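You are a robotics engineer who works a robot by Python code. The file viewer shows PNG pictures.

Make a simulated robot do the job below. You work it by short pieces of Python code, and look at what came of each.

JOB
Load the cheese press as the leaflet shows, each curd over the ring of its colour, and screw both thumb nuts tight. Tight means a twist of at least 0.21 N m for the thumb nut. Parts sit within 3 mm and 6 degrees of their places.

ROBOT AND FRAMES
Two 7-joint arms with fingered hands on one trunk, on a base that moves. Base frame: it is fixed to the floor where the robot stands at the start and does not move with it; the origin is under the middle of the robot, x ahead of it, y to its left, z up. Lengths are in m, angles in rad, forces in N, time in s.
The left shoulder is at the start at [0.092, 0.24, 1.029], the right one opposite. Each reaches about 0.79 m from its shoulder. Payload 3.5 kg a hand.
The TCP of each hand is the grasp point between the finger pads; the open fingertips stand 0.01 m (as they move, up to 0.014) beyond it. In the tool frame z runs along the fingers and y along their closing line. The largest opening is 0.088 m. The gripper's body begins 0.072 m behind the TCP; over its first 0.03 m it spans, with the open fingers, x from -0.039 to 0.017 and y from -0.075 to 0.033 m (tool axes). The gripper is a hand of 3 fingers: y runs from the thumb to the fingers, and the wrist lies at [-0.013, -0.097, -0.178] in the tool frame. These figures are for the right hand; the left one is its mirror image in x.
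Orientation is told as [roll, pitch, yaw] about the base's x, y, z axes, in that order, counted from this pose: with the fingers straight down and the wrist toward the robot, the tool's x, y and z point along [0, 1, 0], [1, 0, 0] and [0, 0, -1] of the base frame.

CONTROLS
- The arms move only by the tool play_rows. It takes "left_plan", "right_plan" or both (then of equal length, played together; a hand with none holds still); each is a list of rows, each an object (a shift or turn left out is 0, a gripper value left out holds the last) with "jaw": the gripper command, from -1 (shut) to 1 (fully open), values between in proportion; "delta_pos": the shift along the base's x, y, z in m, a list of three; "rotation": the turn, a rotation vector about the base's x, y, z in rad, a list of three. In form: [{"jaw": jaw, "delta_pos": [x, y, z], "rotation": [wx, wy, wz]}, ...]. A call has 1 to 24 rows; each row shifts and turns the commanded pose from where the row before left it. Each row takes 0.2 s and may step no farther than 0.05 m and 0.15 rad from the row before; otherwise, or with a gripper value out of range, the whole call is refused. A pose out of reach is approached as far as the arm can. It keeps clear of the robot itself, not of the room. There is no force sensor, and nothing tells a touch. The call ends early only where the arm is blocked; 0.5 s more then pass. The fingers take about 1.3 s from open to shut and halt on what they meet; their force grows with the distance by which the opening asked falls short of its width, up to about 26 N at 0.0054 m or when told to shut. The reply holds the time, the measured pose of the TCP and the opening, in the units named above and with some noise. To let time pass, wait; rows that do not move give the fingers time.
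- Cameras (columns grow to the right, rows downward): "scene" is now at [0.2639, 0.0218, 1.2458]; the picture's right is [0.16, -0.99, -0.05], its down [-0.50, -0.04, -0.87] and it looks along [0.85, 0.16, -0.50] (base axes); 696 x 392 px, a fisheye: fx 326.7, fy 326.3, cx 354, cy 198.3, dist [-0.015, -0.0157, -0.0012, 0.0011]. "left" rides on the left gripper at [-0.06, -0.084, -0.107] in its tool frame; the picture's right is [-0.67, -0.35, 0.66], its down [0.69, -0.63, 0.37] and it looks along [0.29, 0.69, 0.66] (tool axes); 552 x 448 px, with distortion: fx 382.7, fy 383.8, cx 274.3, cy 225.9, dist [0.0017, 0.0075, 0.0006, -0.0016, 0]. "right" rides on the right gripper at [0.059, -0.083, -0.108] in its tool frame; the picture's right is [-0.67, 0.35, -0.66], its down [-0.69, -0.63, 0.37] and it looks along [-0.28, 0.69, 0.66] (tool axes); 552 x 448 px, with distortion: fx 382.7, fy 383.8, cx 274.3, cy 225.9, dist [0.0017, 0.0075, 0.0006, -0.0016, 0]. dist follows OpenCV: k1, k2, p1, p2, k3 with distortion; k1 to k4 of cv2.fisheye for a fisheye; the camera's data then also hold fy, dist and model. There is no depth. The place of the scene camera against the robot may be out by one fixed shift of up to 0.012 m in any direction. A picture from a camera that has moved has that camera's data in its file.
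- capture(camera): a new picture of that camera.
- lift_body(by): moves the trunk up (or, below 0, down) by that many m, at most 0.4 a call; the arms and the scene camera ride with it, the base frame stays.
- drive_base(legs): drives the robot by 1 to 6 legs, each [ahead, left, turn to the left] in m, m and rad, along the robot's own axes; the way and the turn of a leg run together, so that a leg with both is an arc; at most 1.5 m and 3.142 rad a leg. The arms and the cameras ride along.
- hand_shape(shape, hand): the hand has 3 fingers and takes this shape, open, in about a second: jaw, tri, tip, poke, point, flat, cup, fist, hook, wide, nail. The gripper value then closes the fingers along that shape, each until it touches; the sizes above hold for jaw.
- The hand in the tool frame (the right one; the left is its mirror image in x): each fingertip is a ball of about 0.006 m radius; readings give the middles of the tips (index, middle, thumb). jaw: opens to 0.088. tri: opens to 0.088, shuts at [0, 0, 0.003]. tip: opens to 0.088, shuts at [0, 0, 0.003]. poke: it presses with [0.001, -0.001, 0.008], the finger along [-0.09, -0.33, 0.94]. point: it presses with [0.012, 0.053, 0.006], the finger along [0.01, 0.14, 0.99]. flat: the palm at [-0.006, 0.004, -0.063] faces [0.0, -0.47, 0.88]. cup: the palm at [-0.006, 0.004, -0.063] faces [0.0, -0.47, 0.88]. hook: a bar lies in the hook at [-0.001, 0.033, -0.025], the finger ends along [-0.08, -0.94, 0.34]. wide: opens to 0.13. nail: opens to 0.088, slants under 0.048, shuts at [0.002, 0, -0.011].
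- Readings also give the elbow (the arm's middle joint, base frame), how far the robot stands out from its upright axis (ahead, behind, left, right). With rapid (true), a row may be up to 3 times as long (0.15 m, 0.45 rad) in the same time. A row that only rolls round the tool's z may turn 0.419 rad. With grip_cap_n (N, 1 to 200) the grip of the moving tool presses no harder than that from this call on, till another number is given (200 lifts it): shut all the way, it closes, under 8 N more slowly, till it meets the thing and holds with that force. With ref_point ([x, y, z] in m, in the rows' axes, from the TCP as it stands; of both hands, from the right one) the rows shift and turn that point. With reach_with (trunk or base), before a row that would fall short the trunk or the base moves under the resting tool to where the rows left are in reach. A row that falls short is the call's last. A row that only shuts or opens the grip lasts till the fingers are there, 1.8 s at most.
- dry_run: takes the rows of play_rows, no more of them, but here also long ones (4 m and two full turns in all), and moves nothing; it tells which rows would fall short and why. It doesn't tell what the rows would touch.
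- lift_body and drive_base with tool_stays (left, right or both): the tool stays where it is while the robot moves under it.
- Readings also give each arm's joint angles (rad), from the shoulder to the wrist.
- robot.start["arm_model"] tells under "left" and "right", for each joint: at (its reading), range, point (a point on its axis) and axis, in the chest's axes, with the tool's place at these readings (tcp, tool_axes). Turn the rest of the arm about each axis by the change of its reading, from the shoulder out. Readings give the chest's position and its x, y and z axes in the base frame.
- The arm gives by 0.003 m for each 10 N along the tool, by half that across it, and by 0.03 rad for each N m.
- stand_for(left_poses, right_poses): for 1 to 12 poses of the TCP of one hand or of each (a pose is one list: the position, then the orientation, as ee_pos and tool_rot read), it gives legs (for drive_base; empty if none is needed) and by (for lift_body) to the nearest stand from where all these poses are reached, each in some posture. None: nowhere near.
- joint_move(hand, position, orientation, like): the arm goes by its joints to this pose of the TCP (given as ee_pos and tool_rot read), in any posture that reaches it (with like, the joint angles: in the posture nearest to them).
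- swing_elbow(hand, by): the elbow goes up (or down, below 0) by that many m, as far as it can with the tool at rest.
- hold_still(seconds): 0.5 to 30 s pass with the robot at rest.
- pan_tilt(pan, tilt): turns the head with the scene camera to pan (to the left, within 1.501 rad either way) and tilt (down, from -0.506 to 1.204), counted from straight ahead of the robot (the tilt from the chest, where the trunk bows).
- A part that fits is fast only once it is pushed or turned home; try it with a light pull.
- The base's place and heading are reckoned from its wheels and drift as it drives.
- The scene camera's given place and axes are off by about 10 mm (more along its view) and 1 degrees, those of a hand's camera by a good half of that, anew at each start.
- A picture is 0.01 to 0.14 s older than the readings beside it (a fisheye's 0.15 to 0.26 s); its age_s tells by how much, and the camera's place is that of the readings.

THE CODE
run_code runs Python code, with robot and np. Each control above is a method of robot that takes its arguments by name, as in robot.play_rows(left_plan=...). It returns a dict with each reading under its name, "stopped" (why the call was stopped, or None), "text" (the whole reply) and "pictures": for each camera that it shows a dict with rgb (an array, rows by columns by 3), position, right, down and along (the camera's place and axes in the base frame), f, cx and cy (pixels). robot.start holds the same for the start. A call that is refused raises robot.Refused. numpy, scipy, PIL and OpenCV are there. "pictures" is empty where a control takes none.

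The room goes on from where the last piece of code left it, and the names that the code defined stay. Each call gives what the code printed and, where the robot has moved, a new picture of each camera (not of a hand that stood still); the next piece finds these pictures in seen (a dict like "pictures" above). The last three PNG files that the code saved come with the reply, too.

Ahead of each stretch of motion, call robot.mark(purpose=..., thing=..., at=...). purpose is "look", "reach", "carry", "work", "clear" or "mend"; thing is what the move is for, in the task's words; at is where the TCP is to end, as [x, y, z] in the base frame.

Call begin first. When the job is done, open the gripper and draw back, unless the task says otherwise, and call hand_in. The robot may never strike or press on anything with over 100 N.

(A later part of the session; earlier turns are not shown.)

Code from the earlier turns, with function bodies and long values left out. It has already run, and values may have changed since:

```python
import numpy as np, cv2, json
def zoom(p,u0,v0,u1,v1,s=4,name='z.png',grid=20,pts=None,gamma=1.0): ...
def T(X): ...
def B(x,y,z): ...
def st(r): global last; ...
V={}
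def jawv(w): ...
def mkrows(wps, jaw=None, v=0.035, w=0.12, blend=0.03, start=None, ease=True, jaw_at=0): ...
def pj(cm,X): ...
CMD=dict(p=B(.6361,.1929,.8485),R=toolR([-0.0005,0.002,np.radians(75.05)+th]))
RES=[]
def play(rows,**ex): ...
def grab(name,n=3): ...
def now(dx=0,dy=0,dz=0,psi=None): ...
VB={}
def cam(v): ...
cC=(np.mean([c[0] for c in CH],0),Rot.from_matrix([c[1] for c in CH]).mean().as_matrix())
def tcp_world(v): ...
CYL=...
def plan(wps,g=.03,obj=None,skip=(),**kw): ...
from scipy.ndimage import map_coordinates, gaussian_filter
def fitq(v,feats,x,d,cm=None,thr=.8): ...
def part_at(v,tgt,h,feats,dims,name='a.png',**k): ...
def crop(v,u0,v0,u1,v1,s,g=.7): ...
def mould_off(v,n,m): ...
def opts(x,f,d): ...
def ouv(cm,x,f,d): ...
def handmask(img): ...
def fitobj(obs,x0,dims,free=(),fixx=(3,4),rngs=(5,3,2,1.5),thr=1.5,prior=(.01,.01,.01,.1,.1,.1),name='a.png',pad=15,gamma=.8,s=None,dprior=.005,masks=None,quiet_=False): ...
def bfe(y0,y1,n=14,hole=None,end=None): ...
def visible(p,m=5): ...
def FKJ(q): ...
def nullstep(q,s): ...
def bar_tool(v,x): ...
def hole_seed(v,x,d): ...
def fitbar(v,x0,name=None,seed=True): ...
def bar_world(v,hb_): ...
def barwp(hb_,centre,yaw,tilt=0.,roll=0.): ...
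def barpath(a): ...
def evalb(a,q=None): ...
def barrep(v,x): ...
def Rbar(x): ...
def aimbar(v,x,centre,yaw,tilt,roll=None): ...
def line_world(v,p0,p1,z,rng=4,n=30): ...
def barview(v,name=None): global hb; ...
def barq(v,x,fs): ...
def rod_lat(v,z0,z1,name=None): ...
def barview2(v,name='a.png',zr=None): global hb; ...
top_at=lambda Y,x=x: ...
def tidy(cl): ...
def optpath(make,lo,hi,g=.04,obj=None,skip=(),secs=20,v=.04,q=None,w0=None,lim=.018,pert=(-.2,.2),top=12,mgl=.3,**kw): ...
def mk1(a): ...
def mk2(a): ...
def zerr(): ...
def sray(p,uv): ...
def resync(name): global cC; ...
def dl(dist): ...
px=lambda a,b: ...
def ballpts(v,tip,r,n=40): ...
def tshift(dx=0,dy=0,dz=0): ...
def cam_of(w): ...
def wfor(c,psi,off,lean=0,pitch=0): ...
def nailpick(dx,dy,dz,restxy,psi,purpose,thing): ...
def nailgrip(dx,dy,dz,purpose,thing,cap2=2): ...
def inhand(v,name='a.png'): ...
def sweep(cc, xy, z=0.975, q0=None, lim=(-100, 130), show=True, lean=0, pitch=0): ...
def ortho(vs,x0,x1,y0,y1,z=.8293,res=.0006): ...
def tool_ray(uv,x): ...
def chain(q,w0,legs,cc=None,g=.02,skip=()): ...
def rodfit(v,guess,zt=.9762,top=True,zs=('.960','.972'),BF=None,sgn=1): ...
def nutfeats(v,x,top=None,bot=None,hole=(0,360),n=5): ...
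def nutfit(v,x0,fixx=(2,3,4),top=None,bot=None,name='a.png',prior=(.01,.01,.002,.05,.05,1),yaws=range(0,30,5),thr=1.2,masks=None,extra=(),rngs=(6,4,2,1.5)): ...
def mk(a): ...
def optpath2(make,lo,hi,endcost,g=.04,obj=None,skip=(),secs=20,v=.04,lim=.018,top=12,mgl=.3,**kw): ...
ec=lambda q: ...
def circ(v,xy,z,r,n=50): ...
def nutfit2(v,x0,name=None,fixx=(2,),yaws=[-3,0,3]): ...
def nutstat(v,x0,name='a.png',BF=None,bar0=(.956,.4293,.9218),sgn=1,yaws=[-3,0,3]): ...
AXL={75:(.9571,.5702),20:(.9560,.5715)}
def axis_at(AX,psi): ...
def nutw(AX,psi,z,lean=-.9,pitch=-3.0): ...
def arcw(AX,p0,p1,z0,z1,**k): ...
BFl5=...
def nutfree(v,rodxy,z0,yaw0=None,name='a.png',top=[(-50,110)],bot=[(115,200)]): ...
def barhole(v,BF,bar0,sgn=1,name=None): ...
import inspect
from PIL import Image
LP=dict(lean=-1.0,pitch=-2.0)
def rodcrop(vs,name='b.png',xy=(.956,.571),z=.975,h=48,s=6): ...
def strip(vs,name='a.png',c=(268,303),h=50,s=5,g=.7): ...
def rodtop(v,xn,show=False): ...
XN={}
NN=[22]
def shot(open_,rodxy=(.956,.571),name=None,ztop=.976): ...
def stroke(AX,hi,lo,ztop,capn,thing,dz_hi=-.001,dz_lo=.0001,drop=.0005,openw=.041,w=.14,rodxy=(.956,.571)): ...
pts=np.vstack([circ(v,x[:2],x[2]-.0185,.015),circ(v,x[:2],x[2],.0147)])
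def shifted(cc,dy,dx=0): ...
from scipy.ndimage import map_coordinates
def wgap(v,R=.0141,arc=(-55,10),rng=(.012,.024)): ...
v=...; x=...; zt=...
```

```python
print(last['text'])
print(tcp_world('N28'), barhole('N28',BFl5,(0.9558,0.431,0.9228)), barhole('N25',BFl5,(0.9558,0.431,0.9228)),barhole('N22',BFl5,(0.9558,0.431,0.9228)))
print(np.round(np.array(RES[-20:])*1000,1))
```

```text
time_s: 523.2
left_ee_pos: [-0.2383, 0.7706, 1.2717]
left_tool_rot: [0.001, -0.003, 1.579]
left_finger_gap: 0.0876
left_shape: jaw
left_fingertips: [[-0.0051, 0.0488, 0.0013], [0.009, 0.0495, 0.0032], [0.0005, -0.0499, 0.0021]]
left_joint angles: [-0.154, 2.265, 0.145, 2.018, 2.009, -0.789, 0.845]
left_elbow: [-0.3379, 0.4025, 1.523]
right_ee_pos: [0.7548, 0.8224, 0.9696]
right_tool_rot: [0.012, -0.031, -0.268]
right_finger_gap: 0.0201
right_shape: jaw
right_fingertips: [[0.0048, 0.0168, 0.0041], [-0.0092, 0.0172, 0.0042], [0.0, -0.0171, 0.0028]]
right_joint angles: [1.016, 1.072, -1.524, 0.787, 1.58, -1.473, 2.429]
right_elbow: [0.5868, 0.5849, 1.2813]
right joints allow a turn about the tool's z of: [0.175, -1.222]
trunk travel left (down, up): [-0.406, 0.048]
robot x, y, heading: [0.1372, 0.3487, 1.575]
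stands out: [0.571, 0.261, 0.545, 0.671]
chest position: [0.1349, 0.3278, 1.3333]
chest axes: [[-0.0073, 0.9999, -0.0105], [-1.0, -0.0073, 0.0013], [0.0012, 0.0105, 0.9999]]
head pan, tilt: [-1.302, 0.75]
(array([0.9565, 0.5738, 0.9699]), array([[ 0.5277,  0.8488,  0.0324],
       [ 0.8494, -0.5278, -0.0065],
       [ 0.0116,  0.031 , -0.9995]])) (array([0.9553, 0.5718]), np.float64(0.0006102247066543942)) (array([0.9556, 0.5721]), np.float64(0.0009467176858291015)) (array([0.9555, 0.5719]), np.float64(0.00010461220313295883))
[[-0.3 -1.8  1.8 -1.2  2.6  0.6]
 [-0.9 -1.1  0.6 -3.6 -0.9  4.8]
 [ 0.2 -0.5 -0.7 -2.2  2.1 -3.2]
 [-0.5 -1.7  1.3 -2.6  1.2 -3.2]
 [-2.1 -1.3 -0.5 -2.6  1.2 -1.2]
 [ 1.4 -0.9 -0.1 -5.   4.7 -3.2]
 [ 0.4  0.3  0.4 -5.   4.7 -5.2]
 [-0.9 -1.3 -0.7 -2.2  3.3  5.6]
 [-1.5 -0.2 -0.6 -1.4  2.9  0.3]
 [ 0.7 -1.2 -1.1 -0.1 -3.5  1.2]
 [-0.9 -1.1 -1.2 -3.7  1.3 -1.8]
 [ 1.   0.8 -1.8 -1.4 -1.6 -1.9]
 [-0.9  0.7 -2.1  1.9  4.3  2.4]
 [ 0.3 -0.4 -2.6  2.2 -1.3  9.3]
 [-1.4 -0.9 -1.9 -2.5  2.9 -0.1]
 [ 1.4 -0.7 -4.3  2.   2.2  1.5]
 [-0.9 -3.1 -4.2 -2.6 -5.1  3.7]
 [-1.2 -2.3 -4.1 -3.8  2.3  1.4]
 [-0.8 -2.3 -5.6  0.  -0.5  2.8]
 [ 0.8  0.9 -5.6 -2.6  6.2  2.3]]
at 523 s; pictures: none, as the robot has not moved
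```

```python
CMD['p']=CMD['p']+np.array([0,0,-.0049])
def stroke(AX,hi,lo,ztop,capn,thing,dz_hi=-.0003,dz_lo=.0001,drop=.0004,openw=.041,w=.14,rodxy=(.956,.571),gain=.6):
    z_now=T(CMD['p'])[2]; psi_now=now()[3]
    robot.mark(purpose='reach',thing=thing,at=[float(x) for x in B(*nutw(AX,hi,ztop+dz_hi,**LP)[:3])])
    rows=[{'jaw':jawv(openw)}]+mkrows(arcw(AX,psi_now,hi,z_now,ztop+dz_hi,**LP),start=(CMD['p'],CMD['R']),v=.005,w=.148,blend=0)
    play(rows)
    CMD['p']=CMD['p']+np.array([0,0,gain*(RES[-1][2]+.0004)])
    z_now=T(CMD['p'])[2]
    ws=arcw(AX,hi,lo,z_now,z_now-drop+dz_lo-dz_hi,**LP)
    robot.mark(purpose='work',thing=thing,at=[float(x) for x in B(*ws[-1][:3])])
    rows=[{'jaw':-1.0}]+mkrows(ws,start=(CMD['p'],CMD['R']),v=.003,w=w,blend=0)
    play(rows,grip_cap_n=capn)
    return shot(False,rodxy,ztop=ztop-drop)
zt=.9750
for i in range(3):
    v,x,h=stroke(AXL,82,-32,zt,8,'left thumb nut'); zt-=.0004; wgap(v)
strip(['N28','N29','N30','N31'],'a.png',c=(258,303),h=65,s=3)
```

```text
t 527.8 stop None TCP [0.9552 0.5677 0.9732] rp [ 0.022 -0.035] psi 82.3 gap 0.0411 q [0.548, 1.246, -0.855, 0.747, 2.487, -0.822, -0.796] E [0.751 0.292 1.258] clr 0.140
   cmd [0.9561 0.5699 0.9747] err mm/mrad [-0.9 -2.2 -1.5  0.7  4.5  6. ]
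t 532.6 stop None TCP [0.9553 0.5714 0.9754] rp [ 0.018 -0.036] psi -31.9 gap 0.0227 q [1.019, 1.086, -1.532, 0.813, 1.578, -1.475, 2.449] E [0.73  0.389 1.28 ] clr 0.118
   cmd [0.9565 0.5732 0.974 ] err mm/mrad [-1.1 -1.8  1.4 -0.1 -1.2  1.5]
N29 nut top [0.9558 0.5716 0.9746] tilt [0. 0.] yaw 29.5 q 0.47 tool [ 0.0007  0.0004 -0.0003]
N29 rod over nut top 1.63 mm side 0.6 px area 215 px/mm 1.93
N29 washer top 14.90  bottom 18.40 mm under the nut top
t 537.3 stop None TCP [0.9538 0.5669 0.974 ] rp [ 0.013 -0.036] psi 82.2 gap 0.0403 q [0.55, 1.267, -0.878, 0.777, 2.491, -0.799, -0.789] E [0.755 0.289 1.261] clr 0.143
   cmd [0.9561 0.5699 0.9743] err mm/mrad [-2.3 -3.1 -0.3  0.5 -4.6  2.7]
t 542.4 stop None TCP [0.9557 0.5726 0.9756] rp [ 0.017 -0.03 ] psi -31.9 gap 0.0236 q [1.037, 1.096, -1.56, 0.826, 1.6, -1.471, 2.447] E [0.732 0.389 1.285] clr 0.120
   cmd [0.9565 0.5732 0.9744] err mm/mrad [-0.8 -0.6  1.2  2.2  4.4  1.5]
N30 nut top [0.9561 0.5717 0.9742] tilt [0. 0.] yaw 8.6 q 0.56 tool [-0.0001  0.0011  0.0006]
N30 rod over nut top 1.97 mm side 1.0 px area 209 px/mm 1.91
N30 washer top 14.50  bottom 18.00 mm under the nut top
t 547.1 stop None TCP [0.9542 0.5673 0.9731] rp [ 0.021 -0.036] psi 82.0 gap 0.039 q [0.553, 1.274, -0.888, 0.782, 2.503, -0.801, -0.787] E [0.756 0.288 1.259] clr 0.142
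   cmd [0.9561 0.5699 0.9739] err mm/mrad [-1.9 -2.7 -0.8  1.6  3.4  1. ]
t 551.7 stop None TCP [0.9547 0.5706 0.9738] rp [ 0.014 -0.034] psi -31.9 gap 0.0245 q [1.03, 1.087, -1.555, 0.815, 1.597, -1.473, 2.447] E [0.73  0.391 1.288] clr 0.118
   cmd [0.9565 0.5732 0.9737] err mm/mrad [-1.8 -2.7  0.1 -2.4  2.6  2.4]
N31 nut top [0.9556 0.5717 0.9738] tilt [0. 0.] yaw 18.1 q 0.75 tool [ 0.0012  0.0006 -0.0001]
N31 rod over nut top 1.55 mm side 0.1 px area 259 px/mm 1.93
N31 washer top 14.10  bottom 17.50 mm under the nut top
at 552 s; pictures: scene, right, a.png
```

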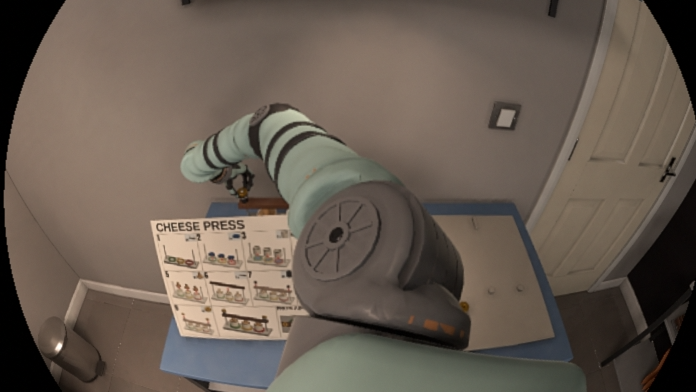

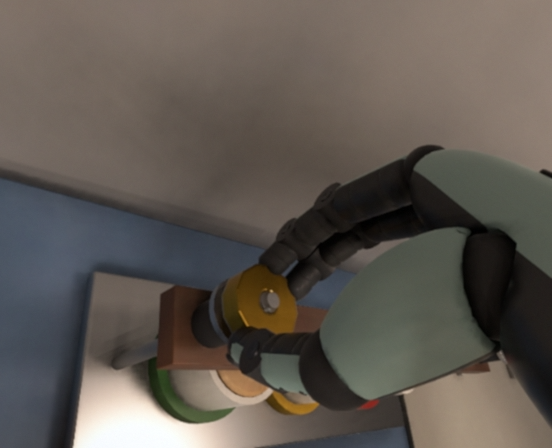

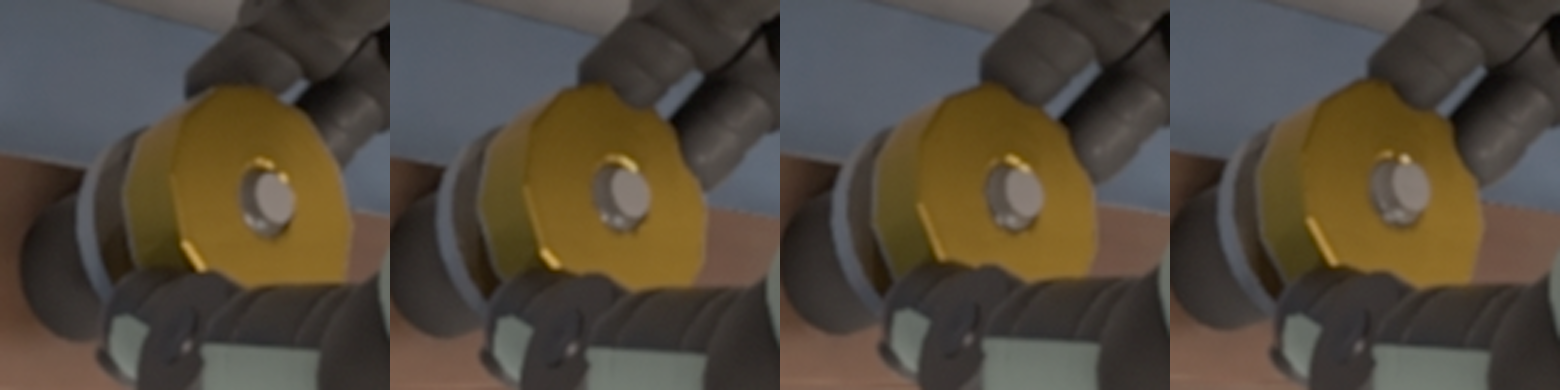

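```python
CMD['p']=CMD['p']+B(-.0008,-.0012,0)
zt=.9736; prev=14.10e-3; pyaw=18.1
for i in range(2):
    v,x,h=stroke(AXL,82,-32,zt,6,'left thumb nut',dz_hi=-.0008,dz_lo=-.0006); zt-=.0004; a,b=wgap(v)
    yaw=np.degrees(x[5])%30; print('turn (mod 30, expect about 112):',(pyaw-yaw-97)%30+97); pyaw=yaw
    if prev-a<.0002: break
    prev=a
strip(['N%d'%k for k in range(30,NN[0]+1)],'a.png',c=(258,303),h=65,s=3)
```

```text
t 556.3 stop None TCP [0.957  0.5689 0.9739] rp [ 0.018 -0.035] psi 81.9 gap 0.0396 q [0.559, 1.262, -0.883, 0.759, 2.499, -0.806, -0.791] E [0.752 0.291 1.258] clr 0.141
   cmd [0.9561 0.5699 0.9728] err mm/mrad [ 0.9 -1.   1.1  0.2  0.5 -2.1]
t 561.0 stop None TCP [0.9562 0.5726 0.9731] rp [ 0.017 -0.034] psi -32.2 gap 0.0245 q [1.025, 1.084, -1.536, 0.806, 1.587, -1.478, 2.447] E [0.73  0.392 1.281] clr 0.118
   cmd [0.9565 0.5732 0.9735] err mm/mrad [-0.3 -0.6 -0.4  0.1  1.  -3.5]
N32 nut top [0.956  0.5717 0.9732] tilt [0. 0.] yaw 24.2 q 0.47 tool [-0.0003  0.0005 -0.0002]
N32 rod over nut top 1.45 mm side 1.4 px area 279 px/mm 1.93
N32 washer top 13.90  bottom 17.30 mm under the nut top
turn (mod 30, expect about 112): 113.86767203336626
t 565.5 stop None TCP [0.9553 0.568  0.9712] rp [ 0.022 -0.032] psi 81.9 gap 0.0401 q [0.553, 1.255, -0.873, 0.757, 2.491, -0.81, -0.787] E [0.754 0.291 1.26 ] clr 0.142
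   cmd [0.9561 0.5699 0.9724] err mm/mrad [-0.9 -1.9 -1.2 -2.2  4.9 -2. ]
t 570.3 stop None TCP [0.9566 0.5717 0.9728] rp [ 0.013 -0.033] psi -32.3 gap 0.0216 q [1.044, 1.068, -1.595, 0.78, 1.623, -1.45, 2.429] E [0.724 0.394 1.284] clr 0.118
   cmd [0.9565 0.5732 0.9717] err mm/mrad [ 0.1 -1.6  1.1 -2.8  4.  -4.6]
N33 nut top [0.9559 0.5716 0.9728] tilt [0. 0.] yaw 2.2 q 0.43 tool [-0.0002  0.0001 -0.0007]
N33 rod over nut top 1.60 mm side 0.6 px area 310 px/mm 1.94
N33 washer top 13.50  bottom 16.90 mm under the nut top
turn (mod 30, expect about 112): 112.01751404314442
at 570 s; pictures: scene, a.png
```

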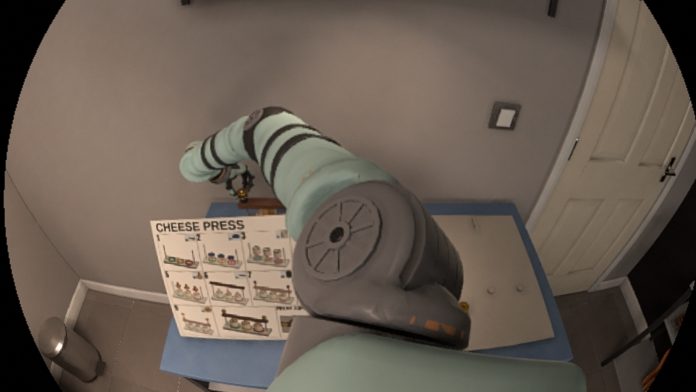

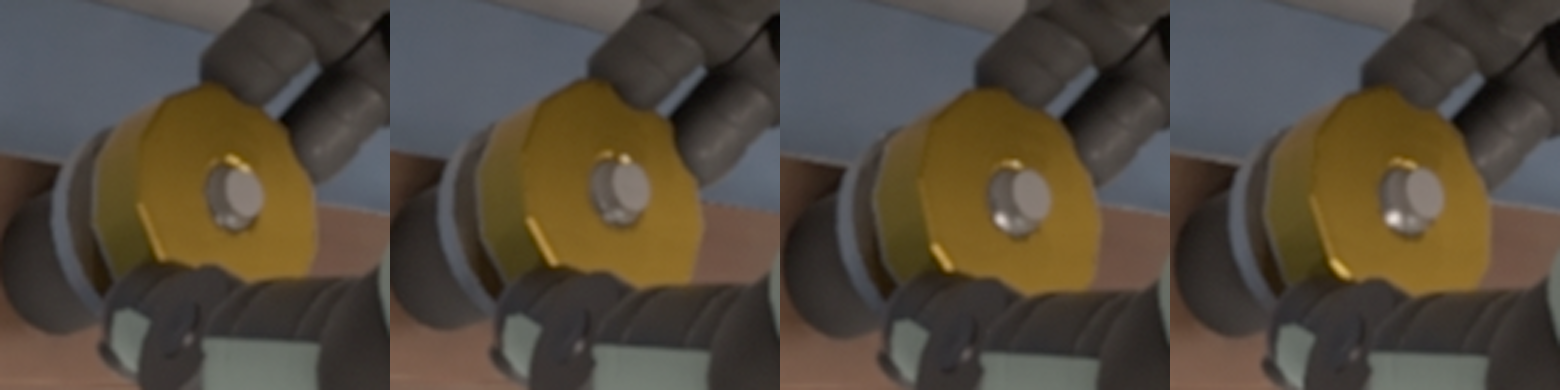

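```python
for arc in [(-55,-25),(-25,5),(5,35),(35,60)]:
    print(arc); wgap('N19',arc=arc); wgap('N20',arc=arc)
for v in ['N29','N30','N31','N32','N33']: print(v,barhole(v,BFl5,(0.9558,0.431,0.9228)),XN[v][:2])
Image.fromarray(crop('N33',60,220,552,448,3)).save('a.png')
```

```text
(-55, -25)
N19 washer top 18.10  bottom 21.80 mm under the nut top
N20 washer top 16.50  bottom 18.50 mm under the nut top
(-25, 5)
N19 washer top 17.40  bottom 21.05 mm under the nut top
N20 washer top 17.00  bottom 18.55 mm under the nut top
(5, 35)
N19 washer top 16.60  bottom 20.45 mm under the nut top
N20 washer top 17.20  bottom 18.60 mm under the nut top
(35, 60)
N19 washer top 15.05  bottom 17.25 mm under the nut top
N20 washer top 17.45  bottom 21.45 mm under the nut top
N29 (array([0.9555, 0.5711]), np.float64(0.0009251360255083663)) [0.9558 0.5716]
N30 (array([0.9557, 0.5714]), np.float64(0.001218944456223725)) [0.9561 0.5717]
N31 (array([0.9555, 0.5709]), np.float64(0.0005602412378207244)) [0.9556 0.5717]
N32 (array([0.9557, 0.5712]), np.float64(0.0006614201438464029)) [0.956  0.5717]
N33 (array([0.9557, 0.571 ]), np.float64(0.00048492834599478396)) [0.9559 0.5716]
at 570 s; pictures: a.png
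```

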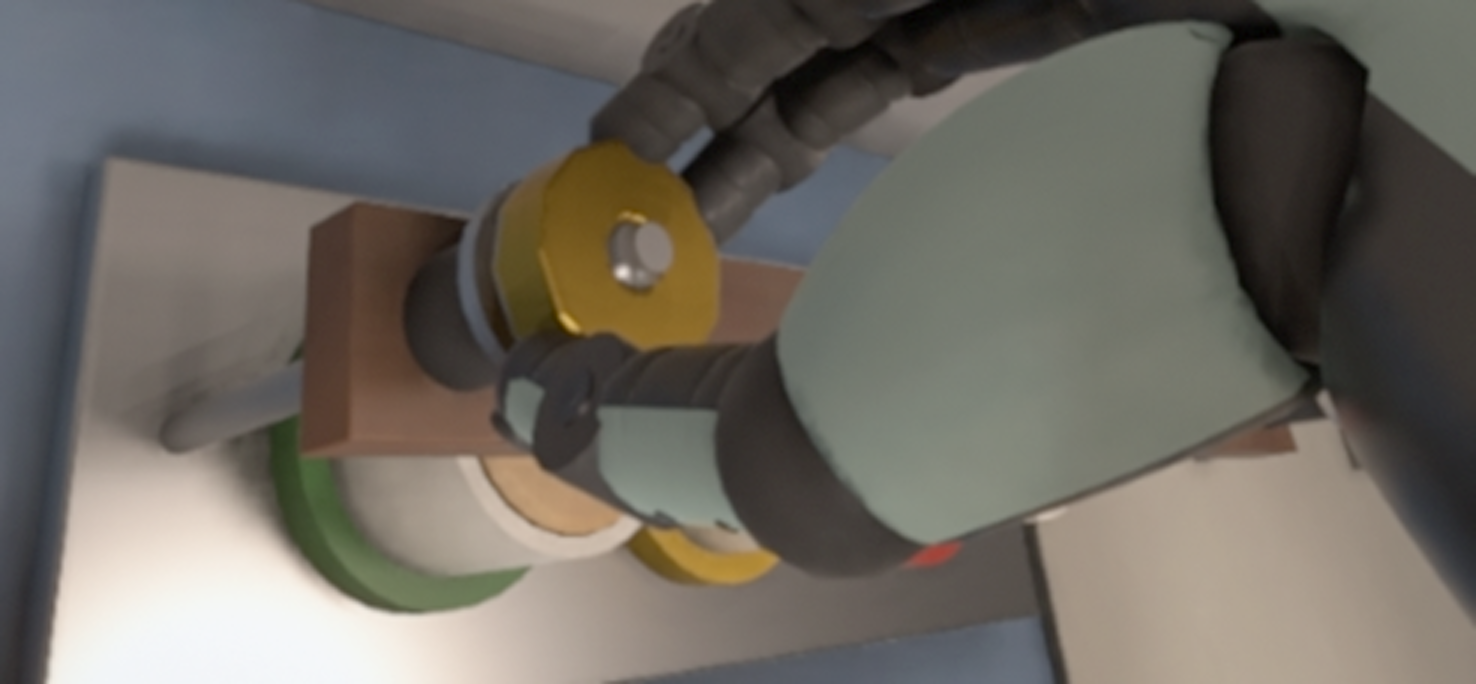

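```python
v,x,h=stroke(AXL,82,-32,zt,6,'left thumb nut',dz_hi=-.0008,dz_lo=-.0006); zt-=.0004; a,b=wgap(v,rng=(.011,.022))
yaw=np.degrees(x[5])%30; print('turn (mod 30, expect about 112):',(pyaw-yaw-97)%30+97); pyaw=yaw
print(barhole(v,BFl5,(0.9558,0.431,0.9228)),last['right_fingertips'])
strip(['N%d'%k for k in range(31,NN[0]+1)],'a.png',c=(258,303),h=65,s=3)
```

```text
t 574.9 stop None TCP [0.9548 0.5683 0.9717] rp [ 0.022 -0.031] psi 81.8 gap 0.0412 q [0.56, 1.246, -0.881, 0.738, 2.501, -0.813, -0.799] E [0.751 0.29  1.259] clr 0.140
   cmd [0.9561 0.5699 0.972 ] err mm/mrad [-1.3 -1.6 -0.3 -3.2  5.  -3. ]
t 579.8 stop None TCP [0.9554 0.5725 0.9719] rp [ 0.017 -0.034] psi -32.1 gap 0.025 q [1.016, 1.072, -1.531, 0.789, 1.58, -1.471, 2.44] E [0.725 0.391 1.281] clr 0.116
   cmd [0.9565 0.5732 0.9719] err mm/mrad [-1.  -0.7  0.   0.1  1.  -1.5]
N34 nut top [0.9558 0.5722 0.9724] tilt [0. 0.] yaw 11.7 q 0.57 tool [ 0.0001  0.0008 -0.0004]
N34 rod over nut top 1.77 mm side 0.6 px area 328 px/mm 1.94
N34 washer top 13.15  bottom 16.55 mm under the nut top
turn (mod 30, expect about 112): 110.51897530027331
(array([0.9555, 0.5718]), np.float64(0.0006014604592154971)) [[0.0059, 0.0195, 0.0028], [-0.0086, 0.019, 0.0034], [0.0004, -0.0165, 0.0017]]
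at 580 s; pictures: scene, right, a.png
```

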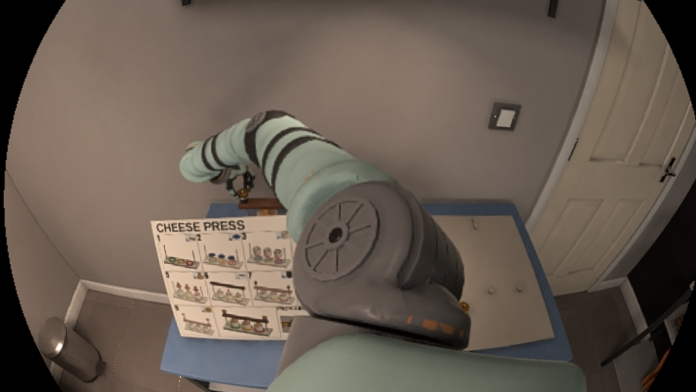

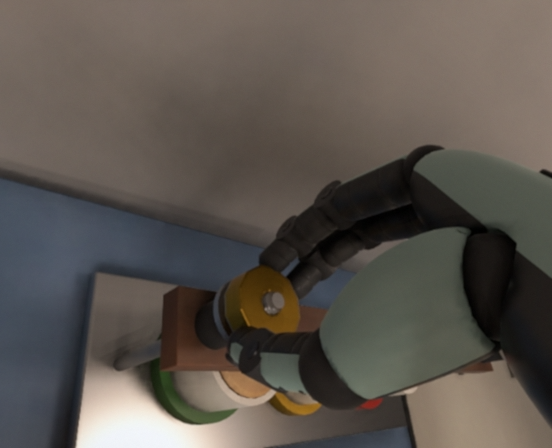

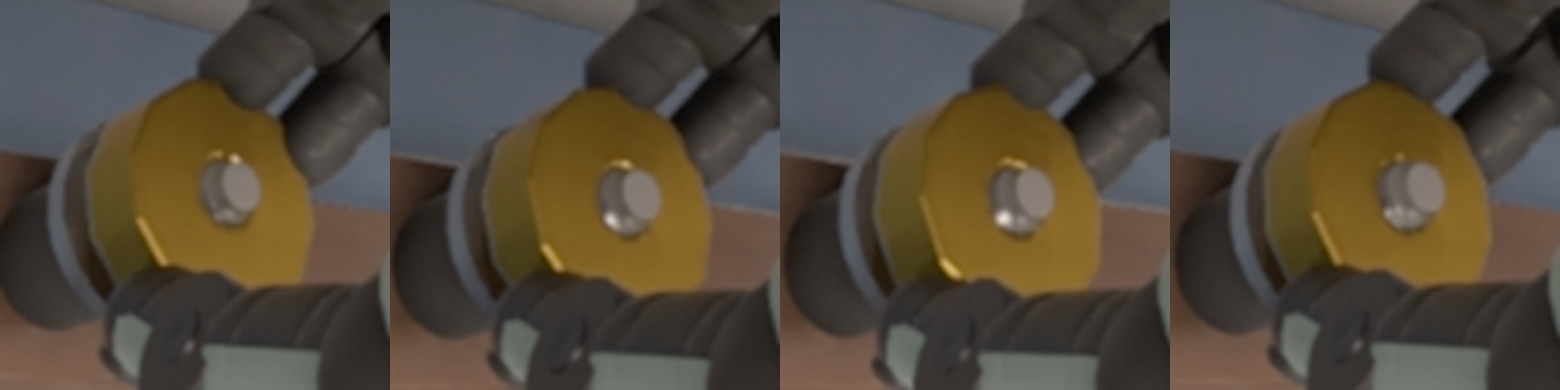

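```python
prev=(a+b)/2
for i in range(3):
    v,x,h=stroke(AXL,82,-32,zt,6,'left thumb nut',dz_hi=-.0008,dz_lo=-.0006); zt-=.0004; a,b=wgap(v,rng=(.010,.021))
    yaw=np.degrees(x[5])%30; tn=(pyaw-yaw-97)%30+97; print('turn (mod 30, expect about 112):',tn); pyaw=yaw
    print(barhole(v,BFl5,(0.9558,0.431,0.9228)),last['right_fingertips'])
    d=prev-(a+b)/2; prev=(a+b)/2
    if d<.00027 or abs(tn-112)>5: break
strip(['N%d'%k for k in range(NN[0]-3,NN[0]+1)],'a.png',c=(258,303),h=65,s=3)
```

```text
t 584.4 stop None TCP [0.9563 0.5675 0.9714] rp [ 0.018 -0.032] psi 81.9 gap 0.0402 q [0.555, 1.255, -0.876, 0.754, 2.492, -0.81, -0.789] E [0.754 0.289 1.26 ] clr 0.142
   cmd [0.9561 0.5699 0.9716] err mm/mrad [ 0.1 -2.5 -0.2 -2.8  0.9 -1.1]
t 589.1 stop None TCP [0.9557 0.571  0.9718] rp [ 0.019 -0.03 ] psi -32.1 gap 0.0228 q [1.028, 1.08, -1.552, 0.801, 1.595, -1.468, 2.443] E [0.73  0.392 1.28 ] clr 0.117
   cmd [0.9565 0.5732 0.9715] err mm/mrad [-0.7 -2.2  0.3  3.9  3.3 -2.4]
N35 nut top [0.9556 0.5712 0.972 ] tilt [0. 0.] yaw 19.7 q 0.57 tool [0.0005 0.0004 0.    ]
N35 rod over nut top 2.09 mm side 0.3 px area 353 px/mm 1.92
N35 washer top 13.10  bottom 16.55 mm under the nut top
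turn (mod 30, expect about 112): 112.00707512685527
(array([0.9547, 0.5708]), np.float64(0.00021401628529815753)) [[0.0042, 0.018, 0.0031], [-0.0103, 0.0165, 0.0035], [0.0005, -0.0173, 0.0019]]
at 589 s; pictures: scene, a.png
```

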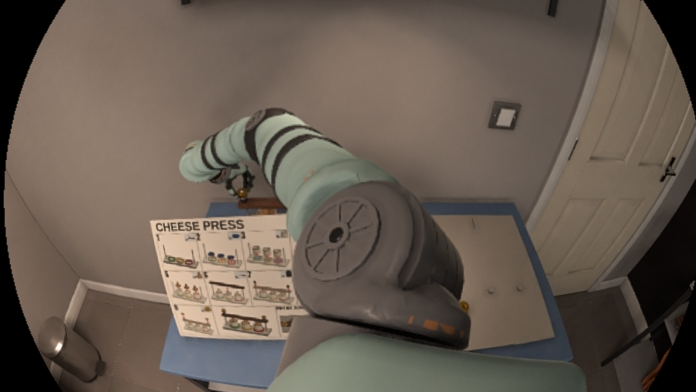

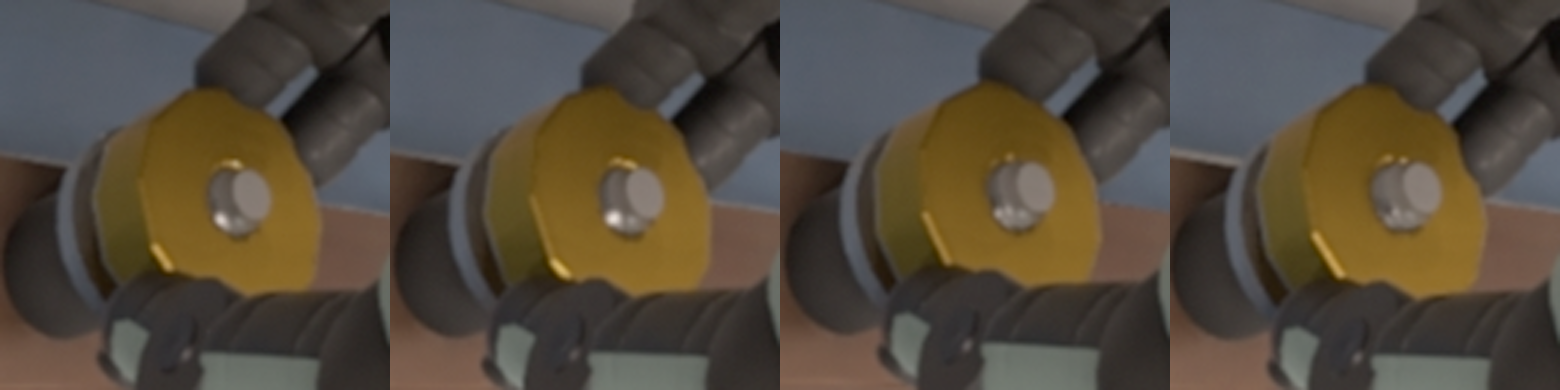

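```python
def rng_of(o,dqm=.52):
    ok=lambda r: r[1]<dqm and r[2]>.3 and r[3]>.06 and r[4]<.001 and r[5]>.02
    hi=0
    while hi+10 in o and ok(o[hi+10]): hi+=10
    lo=0
    while lo-10 in o and ok(o[lo-10]): lo-=10
    return lo,hi
for dx in (0,):
  for dy in (-.05,-.10,-.14,-.18,-.23,-.28):
    cc=shifted(cC,dy,dx)
    oL=sweep(cc,(.956,.571),lim=(-70,120),lean=-1,pitch=-2,show=False); oR=sweep(cc,(.955,.291),lim=(-70,120),lean=-1,pitch=-2,show=False)
    print(dx,dy,'L',rng_of(oL),'R',rng_of(oR),'R dq max %.2f'%max(oR[a][1] for a in range(10,100,10)), 'L err@30 %.3f clr %.3f'%(oL[30][4],oL[30][3]))
```

```text
0 -0.05 L (-20, 80) R (-40, 90) R dq max 0.40 L err@30 0.000 clr 0.114
0 -0.1 L (0, 60) R (-40, 90) R dq max 0.22 L err@30 0.000 clr 0.106
0 -0.14 L (0, 0) R (-40, 40) R dq max 0.65 L err@30 0.017 clr 0.282
0 -0.18 L (0, 70) R (-40, 40) R dq max 0.84 L err@30 0.000 clr 0.106
0 -0.23 L (0, 0) R (-50, 50) R dq max 0.61 L err@30 0.017 clr 0.355
0 -0.28 L (0, 0) R (-40, 90) R dq max 0.50 L err@30 0.016 clr 0.387
at 589 s; pictures: none, as the robot has not moved
```

```python
for dy in (0,-.06,-.09):
    print('R dy',dy); o=sweep(shifted(cC,dy),(.955,.291),lim=(-70,120),lean=-1,pitch=-2)
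print('L dy -.06'); o=sweep(shifted(cC,-.06),(.956,.571),lim=(-40,100),lean=-1,pitch=-2)
print('L dy -.09'); o=sweep(shifted(cC,-.09),(.956,.571),lim=(-40,100),lean=-1,pitch=-2)
```

```text
.43  1.64 -1.55  2.89] dq 0.14 mg 0.12 clr 0.132 err 0.000 cl 0.050
  -50 [ 0.08  1.68 -0.86  1.51  1.51 -1.42  2.78] dq 0.15 mg 0.22 clr 0.123 err 0.000 cl 0.050
  -40 [ 0.03  1.73 -0.87  1.58  1.37 -1.27  2.69] dq 0.16 mg 0.31 clr 0.112 err 0.000 cl 0.050
  -30 [-0.02  1.77 -0.88  1.63  1.23 -1.11  2.6 ] dq 0.16 mg 0.40 clr 0.105 err 0.000 cl 0.050
  -20 [-0.07  1.81 -0.89  1.67  1.07 -0.95  2.54] dq 0.18 mg 0.46 clr 0.099 err 0.000 cl 0.050
  -10 [-0.12  1.84 -0.91  1.69  0.88 -0.79  2.49] dq 0.22 mg 0.51 clr 0.097 err 0.000 cl 0.050
   10 [-0.22  1.88 -0.93  1.68  0.38 -0.49  2.55] dq 0.28 mg 0.45 clr 0.106 err 0.000 cl 0.050
   20 [-0.29  1.89 -0.91  1.64 -0.01 -0.36  2.74] dq 0.40 mg 0.26 clr 0.118 err 0.000 cl 0.042
   30 [-0.48  1.88 -0.74  1.58 -0.57 -0.27  2.95] dq 0.55 mg 0.05 clr 0.132 err 0.005 cl 0.033
   40 [-0.96  1.68 -0.07  1.49 -1.03 -0.06  2.95] dq 0.67 mg 0.05 clr 0.148 err 0.000 cl 0.037
   50 [-0.88  1.39  0.2   1.42 -1.22  0.32  2.51] dq 0.45 mg 0.27 clr 0.164 err 0.000 cl 0.050
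   60 [-0.79  1.28  0.28  1.34 -1.2   0.57  2.09] dq 0.42 mg 0.36 clr 0.178 err 0.000 cl 0.050
   70 [-0.71  1.24  0.3   1.24 -1.18  0.78  1.76] dq 0.33 mg 0.44 clr 0.189 err 0.000 cl 0.050
   80 [-0.63  1.24  0.27  1.12 -1.17  0.98  1.47] dq 0.29 mg 0.52 clr 0.196 err 0.000 cl 0.050
   90 [-0.53  1.26  0.21  1.   -1.18  1.18  1.21] dq 0.26 mg 0.62 clr 0.198 err 0.000 cl 0.037
  100 [-0.41  1.29  0.11  0.85 -1.21  1.38  0.95] dq 0.26 mg 0.74 clr 0.196 err 0.000 cl 0.019
  110 [-0.25  1.31 -0.03  0.69 -1.29  1.59  0.69] dq 0.27 mg 0.65 clr 0.187 err 0.000 cl 0.003
  120 [-0.02  1.3  -0.22  0.46 -1.42  1.83  0.37] dq 0.31 mg 0.42 clr 0.170 err 0.000 cl -0.012
R dy -0.06
  -70 [ 0.38  1.45 -0.89  1.21  1.77 -1.87  2.95] dq 0.13 mg 0.05 clr 0.136 err 0.003 cl 0.050
  -60 [ 0.29  1.48 -0.82  1.32  1.64 -1.78  2.94] dq 0.13 mg 0.07 clr 0.129 err 0.000 cl 0.050
  -50 [ 0.23  1.53 -0.81  1.41  1.53 -1.65  2.82] dq 0.14 mg 0.19 clr 0.121 err 0.000 cl 0.050
  -40 [ 0.17  1.58 -0.8   1.49  1.41 -1.51  2.69] dq 0.16 mg 0.31 clr 0.112 err 0.000 cl 0.050
  -30 [ 0.11  1.63 -0.8   1.56  1.29 -1.35  2.58] dq 0.17 mg 0.42 clr 0.105 err 0.000 cl 0.050
  -20 [ 0.05  1.68 -0.81  1.61  1.17 -1.18  2.47] dq 0.18 mg 0.53 clr 0.099 err 0.000 cl 0.050
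  -10 [ 0.    1.72 -0.82  1.64  1.03 -1.01  2.37] dq 0.18 mg 0.64 clr 0.097 err 0.000 cl 0.050
   10 [-0.1   1.79 -0.84  1.65  0.73 -0.64  2.21] dq 0.18 mg 0.78 clr 0.106 err 0.000 cl 0.050
   20 [-0.15  1.81 -0.84  1.63  0.54 -0.46  2.17] dq 0.19 mg 0.76 clr 0.118 err 0.000 cl 0.042
   30 [-0.22  1.81 -0.79  1.58  0.28 -0.28  2.19] dq 0.26 mg 0.76 clr 0.132 err 0.000 cl 0.038
   40 [-0.4   1.78 -0.6   1.52 -0.05 -0.11  2.25] dq 0.33 mg 0.75 clr 0.148 err 0.000 cl 0.038
   50 [-0.56  1.7  -0.37  1.44 -0.24  0.08  2.13] dq 0.23 mg 0.60 clr 0.165 err 0.000 cl 0.050
   60 [-0.57  1.62 -0.28  1.35 -0.36  0.28  1.93] dq 0.21 mg 0.59 clr 0.182 err 0.000 cl 0.050
   70 [-0.51  1.57 -0.26  1.25 -0.46  0.5   1.73] dq 0.22 mg 0.64 clr 0.197 err 0.000 cl 0.050
   80 [-0.42  1.53 -0.29  1.14 -0.56  0.72  1.53] dq 0.22 mg 0.73 clr 0.207 err 0.000 cl 0.050
   90 [-0.3   1.49 -0.35  1.01 -0.67  0.95  1.33] dq 0.23 mg 0.86 clr 0.213 err 0.000 cl 0.034
  100 [-0.15  1.45 -0.43  0.86 -0.79  1.19  1.13] dq 0.24 mg 0.83 clr 0.212 err 0.000 cl 0.016
  110 [ 0.02  1.4  -0.53  0.68 -0.94  1.44  0.9 ] dq 0.25 mg 0.65 clr 0.203 err 0.000 cl -0.000
  120 [ 0.24  1.32 -0.68  0.42 -1.13  1.72  0.6 ] dq 0.29 mg 0.39 clr 0.181 err 0.000 cl -0.016
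R dy -0.09
  -70 [ 0.46  1.37 -0.88  1.13  1.76 -1.95  2.95] dq 0.12 mg 0.05 clr 0.132 err 0.004 cl 0.050
  -60 [ 0.37  1.4  -0.81  1.25  1.63 -1.87  2.95] dq 0.13 mg 0.05 clr 0.126 err 0.000 cl 0.050
  -50 [ 0.31  1.45 -0.79  1.35  1.53 -1.75  2.82] dq 0.14 mg 0.18 clr 0.119 err 0.000 cl 0.050
  -40 [ 0.25  1.5  -0.79  1.43  1.42 -1.61  2.7 ] dq 0.15 mg 0.31 clr 0.112 err 0.000 cl 0.050
  -30 [ 0.19  1.55 -0.78  1.51  1.31 -1.46  2.57] dq 0.17 mg 0.43 clr 0.105 err 0.000 cl 0.050
  -20 [ 0.13  1.6  -0.79  1.56  1.19 -1.29  2.44] dq 0.18 mg 0.56 clr 0.099 err 0.000 cl 0.050
  -10 [ 0.08  1.65 -0.79  1.6   1.08 -1.11  2.32] dq 0.19 mg 0.68 clr 0.097 err 0.000 cl 0.050
   10 [-0.02  1.73 -0.81  1.62  0.84 -0.74  2.1 ] dq 0.19 mg 0.84 clr 0.106 err 0.000 cl 0.050
   20 [-0.06  1.75 -0.82  1.6   0.71 -0.55  2.  ] dq 0.19 mg 0.82 clr 0.118 err 0.000 cl 0.042
   30 [-0.09  1.76 -0.82  1.57  0.57 -0.35  1.9 ] dq 0.19 mg 0.80 clr 0.132 err 0.000 cl 0.038
   40 [-0.12  1.76 -0.82  1.52  0.43 -0.16  1.8 ] dq 0.19 mg 0.80 clr 0.148 err 0.000 cl 0.038
   50 [-0.13  1.75 -0.82  1.45  0.31  0.04  1.68] dq 0.20 mg 0.82 clr 0.165 err 0.000 cl 0.050
   60 [-0.1   1.73 -0.85  1.36  0.18  0.24  1.56] dq 0.20 mg 0.84 clr 0.182 err 0.000 cl 0.050
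   70 [-0.06  1.7  -0.88  1.26  0.04  0.44  1.45] dq 0.20 mg 0.87 clr 0.197 err 0.000 cl 0.050
   80 [-0.    1.65 -0.91  1.15 -0.12  0.66  1.34] dq 0.21 mg 0.91 clr 0.209 err 0.000 cl 0.050
   90 [ 0.07  1.6  -0.93  1.02 -0.28  0.88  1.21] dq 0.22 mg 0.96 clr 0.216 err 0.000 cl 0.034
  100 [ 0.16  1.54 -0.97  0.87 -0.44  1.11  1.05] dq 0.23 mg 0.83 clr 0.217 err 0.000 cl 0.016
  110 [ 0.27  1.45 -1.02  0.68 -0.62  1.36  0.87] dq 0.25 mg 0.64 clr 0.210 err 0.000 cl -0.000
  120 [ 0.43  1.32 -1.11  0.37 -0.83  1.69  0.6 ] dq 0.32 mg 0.34 clr 0.184 err 0.000 cl -0.016
L dy -.06
  -40 [ 1.06  0.68 -0.85  0.14  1.04 -1.57  2.24] dq 0.16 mg 0.10 clr 0.103 err 0.014 cl 0.050
  -30 [ 1.04  0.7  -0.85  0.16  1.   -1.44  2.07] dq 0.28 mg 0.13 clr 0.099 err 0.010 cl 0.050
  -20 [ 0.93  0.81 -0.82  0.44  0.99 -1.44  2.02] dq 0.24 mg 0.41 clr 0.097 err 0.000 cl 0.050
  -10 [ 0.83  0.92 -0.82  0.68  1.   -1.4   1.95] dq 0.13 mg 0.65 clr 0.098 err 0.000 cl 0.050
   10 [ 0.72  1.05 -0.83  0.9   1.   -1.17  1.65] dq 0.17 mg 0.86 clr 0.103 err 0.000 cl 0.050
   20 [ 0.68  1.1  -0.83  0.94  1.02 -1.03  1.45] dq 0.20 mg 0.91 clr 0.107 err 0.000 cl 0.050
   30 [ 0.66  1.13 -0.83  0.95  1.09 -0.88  1.2 ] dq 0.25 mg 0.92 clr 0.112 err 0.000 cl 0.050
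   40 [ 0.64  1.15 -0.82  0.93  1.21 -0.76  0.89] dq 0.31 mg 0.90 clr 0.117 err 0.000 cl 0.050
   50 [ 0.63  1.15 -0.79  0.88  1.43 -0.68  0.49] dq 0.40 mg 0.84 clr 0.120 err 0.000 cl 0.050
   60 [ 0.62  1.11 -0.7   0.78  1.67 -0.71  0.05] dq 0.44 mg 0.74 clr 0.119 err 0.000 cl 0.050
   70 [ 0.64  1.05 -0.57  0.62  1.87 -0.83 -0.36] dq 0.40 mg 0.59 clr 0.116 err 0.000 cl 0.050
   80 [ 0.81  0.93 -0.45  0.24  2.01 -1.03 -0.79] dq 0.44 mg 0.21 clr 0.122 err 0.000 cl 0.050
   90 [ 0.8   0.94 -0.42  0.24  2.08 -1.17 -0.91] dq 0.14 mg 0.21 clr 0.128 err 0.016 cl 0.050
  100 [ 0.8   0.94 -0.39  0.24  2.13 -1.31 -1.  ] dq 0.14 mg 0.21 clr 0.130 err 0.016 cl 0.050
L dy -.09
  -40 [ 1.05  0.7  -0.87  0.25  1.07 -1.65  2.31] dq 0.18 mg 0.21 clr 0.104 err 0.014 cl 0.050
  -30 [ 1.04  0.7  -0.88  0.25  1.02 -1.51  2.13] dq 0.18 mg 0.21 clr 0.100 err 0.013 cl 0.050
  -20 [ 1.03  0.71 -0.88  0.25  0.98 -1.36  1.95] dq 0.22 mg 0.21 clr 0.097 err 0.012 cl 0.050
  -10 [ 1.03  0.7  -0.87  0.19  0.95 -1.19  1.72] dq 0.36 mg 0.16 clr 0.095 err 0.002 cl 0.050
   10 [ 0.83  0.93 -0.85  0.68  0.98 -1.12  1.56] dq 0.14 mg 0.65 clr 0.100 err 0.000 cl 0.050
   20 [ 0.79  0.99 -0.84  0.75  1.02 -1.    1.36] dq 0.20 mg 0.72 clr 0.103 err 0.000 cl 0.050
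   30 [ 0.75  1.02 -0.83  0.78  1.09 -0.88  1.11] dq 0.25 mg 0.74 clr 0.107 err 0.000 cl 0.050
   40 [ 0.73  1.04 -0.81  0.76  1.23 -0.77  0.79] dq 0.32 mg 0.72 clr 0.111 err 0.000 cl 0.050
   50 [ 0.72  1.03 -0.75  0.69  1.43 -0.72  0.38] dq 0.40 mg 0.66 clr 0.113 err 0.000 cl 0.050
   60 [ 0.73  0.98 -0.64  0.57  1.65 -0.76 -0.06] dq 0.45 mg 0.53 clr 0.113 err 0.000 cl 0.050
   70 [ 0.87  0.87 -0.48  0.19  1.85 -0.89 -0.6 ] dq 0.54 mg 0.16 clr 0.118 err 0.001 cl 0.050
   80 [ 0.89  0.87 -0.43  0.14  1.94 -1.02 -0.8 ] dq 0.20 mg 0.10 clr 0.120 err 0.014 cl 0.050
   90 [ 0.89  0.88 -0.4   0.14  2.01 -1.16 -0.92] dq 0.13 mg 0.10 clr 0.123 err 0.015 cl 0.050
  100 [ 0.89  0.89 -0.37  0.14  2.06 -1.29 -1.01] dq 0.14 mg 0.10 clr 0.125 err 0.016 cl 0.050
at 589 s; pictures: none, as the robot has not moved
```

```python
CYL['nutL']=(.9556,.5712,.977,.015)
w=[now(0,0,.022),(.955,.53,1.025,-15,-1,-2),(.955,.47,1.035,0,0,0)]
plan(w,g=.044,skip=('nutL','rodL','slL'),v=.04,blend=.015)
robot.mark(purpose='clear',thing='left thumb nut',at=[float(x) for x in B(*w[-1][:3])])
rows=[{'jaw':jawv(.044)}]+mkrows(w,start=(CMD['p'],CMD['R']),v=.04,blend=.015)
print(robot.dry_run(right_plan=rows)['text'])
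play(rows)
grab('D0')
robot.mark(purpose='reach',thing='right thumb nut',at=[float(x) for x in B(.955,.395,1.035)])
r=robot.drive_base(legs=[[-0.0714,-0.0209,0]]); st(r); print(r['robot x, y, heading'])
r=robot.hold_still(seconds=1); st(r); resync('D1')
```

```text
plan n 7 end q [ 0.92  1.7  -1.54  1.57  1.29 -1.06  2.08] E [0.76 0.24 1.38] maxdq 0.19 mg 0.53 err 0.000 {'wall': (0.035, 6, 3)}
every row is in reach
right fingertips at the last pose, as now bent (base frame): [[0.798, 0.73, 1.032], [0.801, 0.715, 1.032], [0.764, 0.715, 1.033]]
t 592.2 stop None TCP [0.9537 0.4691 1.0368] rp [-0.002  0.004] psi -0.2 gap 0.0421 q [0.923, 1.696, -1.536, 1.569, 1.285, -1.07, 2.086] E [0.764 0.24  1.378] clr 0.158
   cmd [0.955 0.47  1.035] err mm/mrad [-1.3 -0.9  1.8 -2.   4.  -3. ]
t 593.8 stop None TCP [0.9531 0.3899 1.0361] rp [0.004 0.003] psi -0.2 gap 0.0421 q [0.923, 1.698, -1.536, 1.567, 1.286, -1.07, 2.086] E [0.762 0.166 1.38 ] clr 0.153
[0.1548, 0.2771, 1.587]
t 594.8 stop None TCP [0.9534 0.3951 1.0351] rp [-0.003  0.005] psi -0.2 gap 0.0421 q [0.923, 1.696, -1.536, 1.567, 1.288, -1.068, 2.086] E [0.762 0.166 1.38 ] clr 0.153
CMD [ 0.6214  0.0118  0.8645 48.1112  4.0168 -0.034 ] reading [0.9534 0.3951 1.0351] [0.2218 0.1974 1.3331]
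at 595 s; pictures: scene, right, left
```

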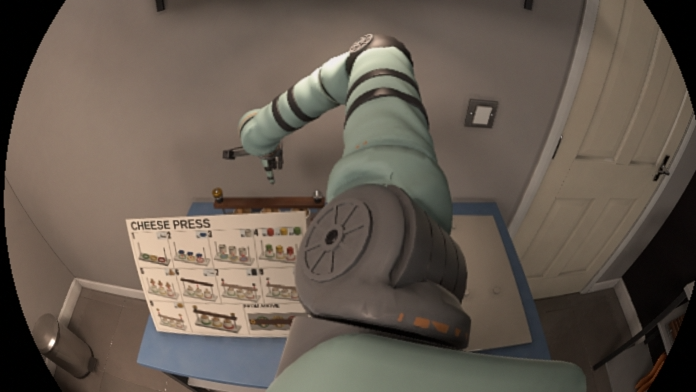

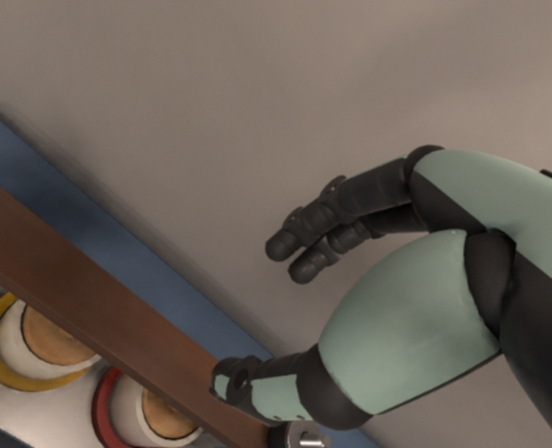

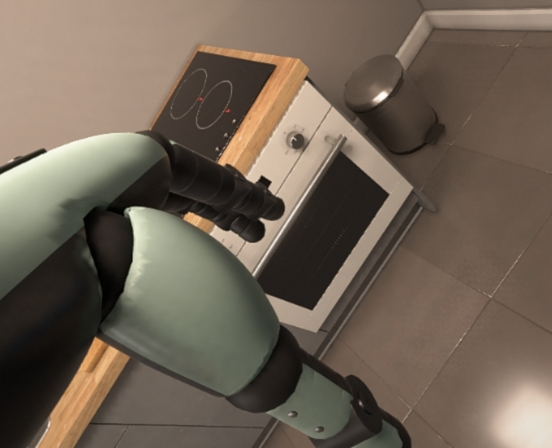

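```python
print([k for k in VB if k.startswith('N') or k.startswith('Q')])
resync('QD1')
print(tcp_world('QD1')[0], last['robot x, y, heading'], cC)
pts=circ('QD1',(.9546,.2911),.9595,.0141)+circ('QD1',(.9546,.2911),.977,.0035,12)
zoom(V['QD1'],250,390,360,448,s=8,name='a.png',gamma=.6,pts=pts)
```

```text
['N4', 'N5', 'N6', 'Q7', 'Q8', 'Q9', 'Q11', 'Q12', 'Q13', 'Q14', 'Q15', 'Q16', 'Q17', 'Q20']
CMD [ 0.9538  0.3959  1.0353 -0.2735  0.1475  0.3241] reading [0.9534 0.3951 1.0351] [0.2218 0.1974 1.3331]
[0.9529 0.3951 1.0348] [0.1547, 0.2775, 1.587] (array([0.2218, 0.1974, 1.3331]), array([[ 0.2747, -0.9616,  0.003 ],
       [ 0.9615,  0.2747,  0.0082],
       [-0.0087,  0.0006,  1.    ]]))
at 595 s; pictures: a.png
```

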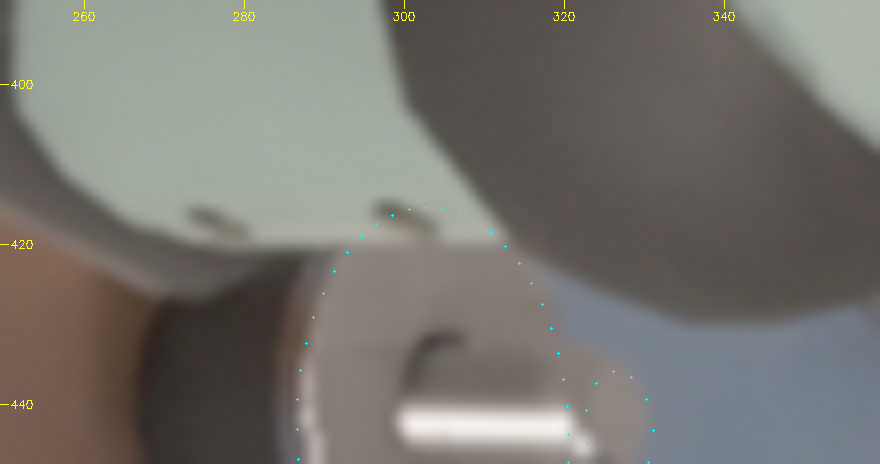

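```python
n2=(.681,.003)
mk=lambda a:[(a[0],a[1],a[2],a[3]),(a[4],a[5],a[6],a[7]),(*n2,.878,a[8])]
a=optpath(mk,[.86,.15,1.0,-10,.72,-.02,.92,0,15],[.97,.34,1.06,60,.93,.14,1.03,75,70],g=.044,secs=25,v=.045)
wp=mk(a); q_=chain(np.array(last['right_joint angles']),now(),[wp,[(*n2,.8413,a[8])],[(*n2,.87,a[8]),(.85,.10,.99,60),(.9546,.27,1.01,82),(.9546,.291,.998,85)],[(.9546,.291,.978,85)],[(.9546,.291,.978,20)],[(.9546,.291,.978,-40)],[(.9546,.291,.978,20)],[(.9546,.291,.978,85)]],g=.03,skip=('n2','rodR','slR'))
```

```text
260 cost 0.45 robust 0.45 a [0.947, 0.288, 1.004, 60.0, 0.93, 0.113, 0.998, 48.377, 49.088] 
  rows 21 dq 0.24 mg 0.41 clr 0.147 end [-0.08  1.48 -2.12  1.83  1.48  1.62 -0.56  0.74  0.06  1.28] {'wall': 0.035, 'table': 0.04, 'rodR': 0.02, 'n2': 0.037, 'slR': 0.033}
  n 22 q [-0.08  1.48 -2.11  1.83  1.48  1.62 -0.56] dq 0.21 mg 0.41 err 0.000 clr 0.147 {}
  n 1 q [-0.09  1.37 -2.09  1.7   1.54  1.59 -0.53] dq 0.12 mg 0.48 err 0.000 clr 0.284 {}
  n 13 q [ 0.45  1.77 -1.53  1.19  0.1   0.77  1.1 ] dq 0.26 mg 0.46 err 0.000 clr 0.222 {}
  n 1 q [ 0.42  1.72 -1.52  1.14  0.13  0.77  1.06] dq 0.06 mg 0.85 err 0.000 clr 0.212 {'bar': 0.032}
  n 11 q [-0.56  1.55 -0.09  1.58  0.95 -0.71  1.57] dq 0.84 mg 0.56 err 0.000 clr 0.124 {'leaf': 0.039, 'bar': 0.032}
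  n 10 q [-0.07  1.34 -0.24  1.45  1.32 -1.8   2.59] dq 0.14 mg 0.41 err 0.000 clr 0.107 {'bar': 0.033}
  n 10 q [-0.56  1.53 -0.08  1.58  0.96 -0.72  1.55] dq 0.13 mg 0.46 err 0.000 clr 0.107 {'bar': 0.033}
  n 11 q [ 0.4   1.71 -1.49  1.14  0.12  0.77  1.07] dq 0.86 mg 0.56 err 0.001 clr 0.128 {'leaf': 0.039, 'bar': 0.032}
at 595 s; pictures: none, as the robot has not moved
```

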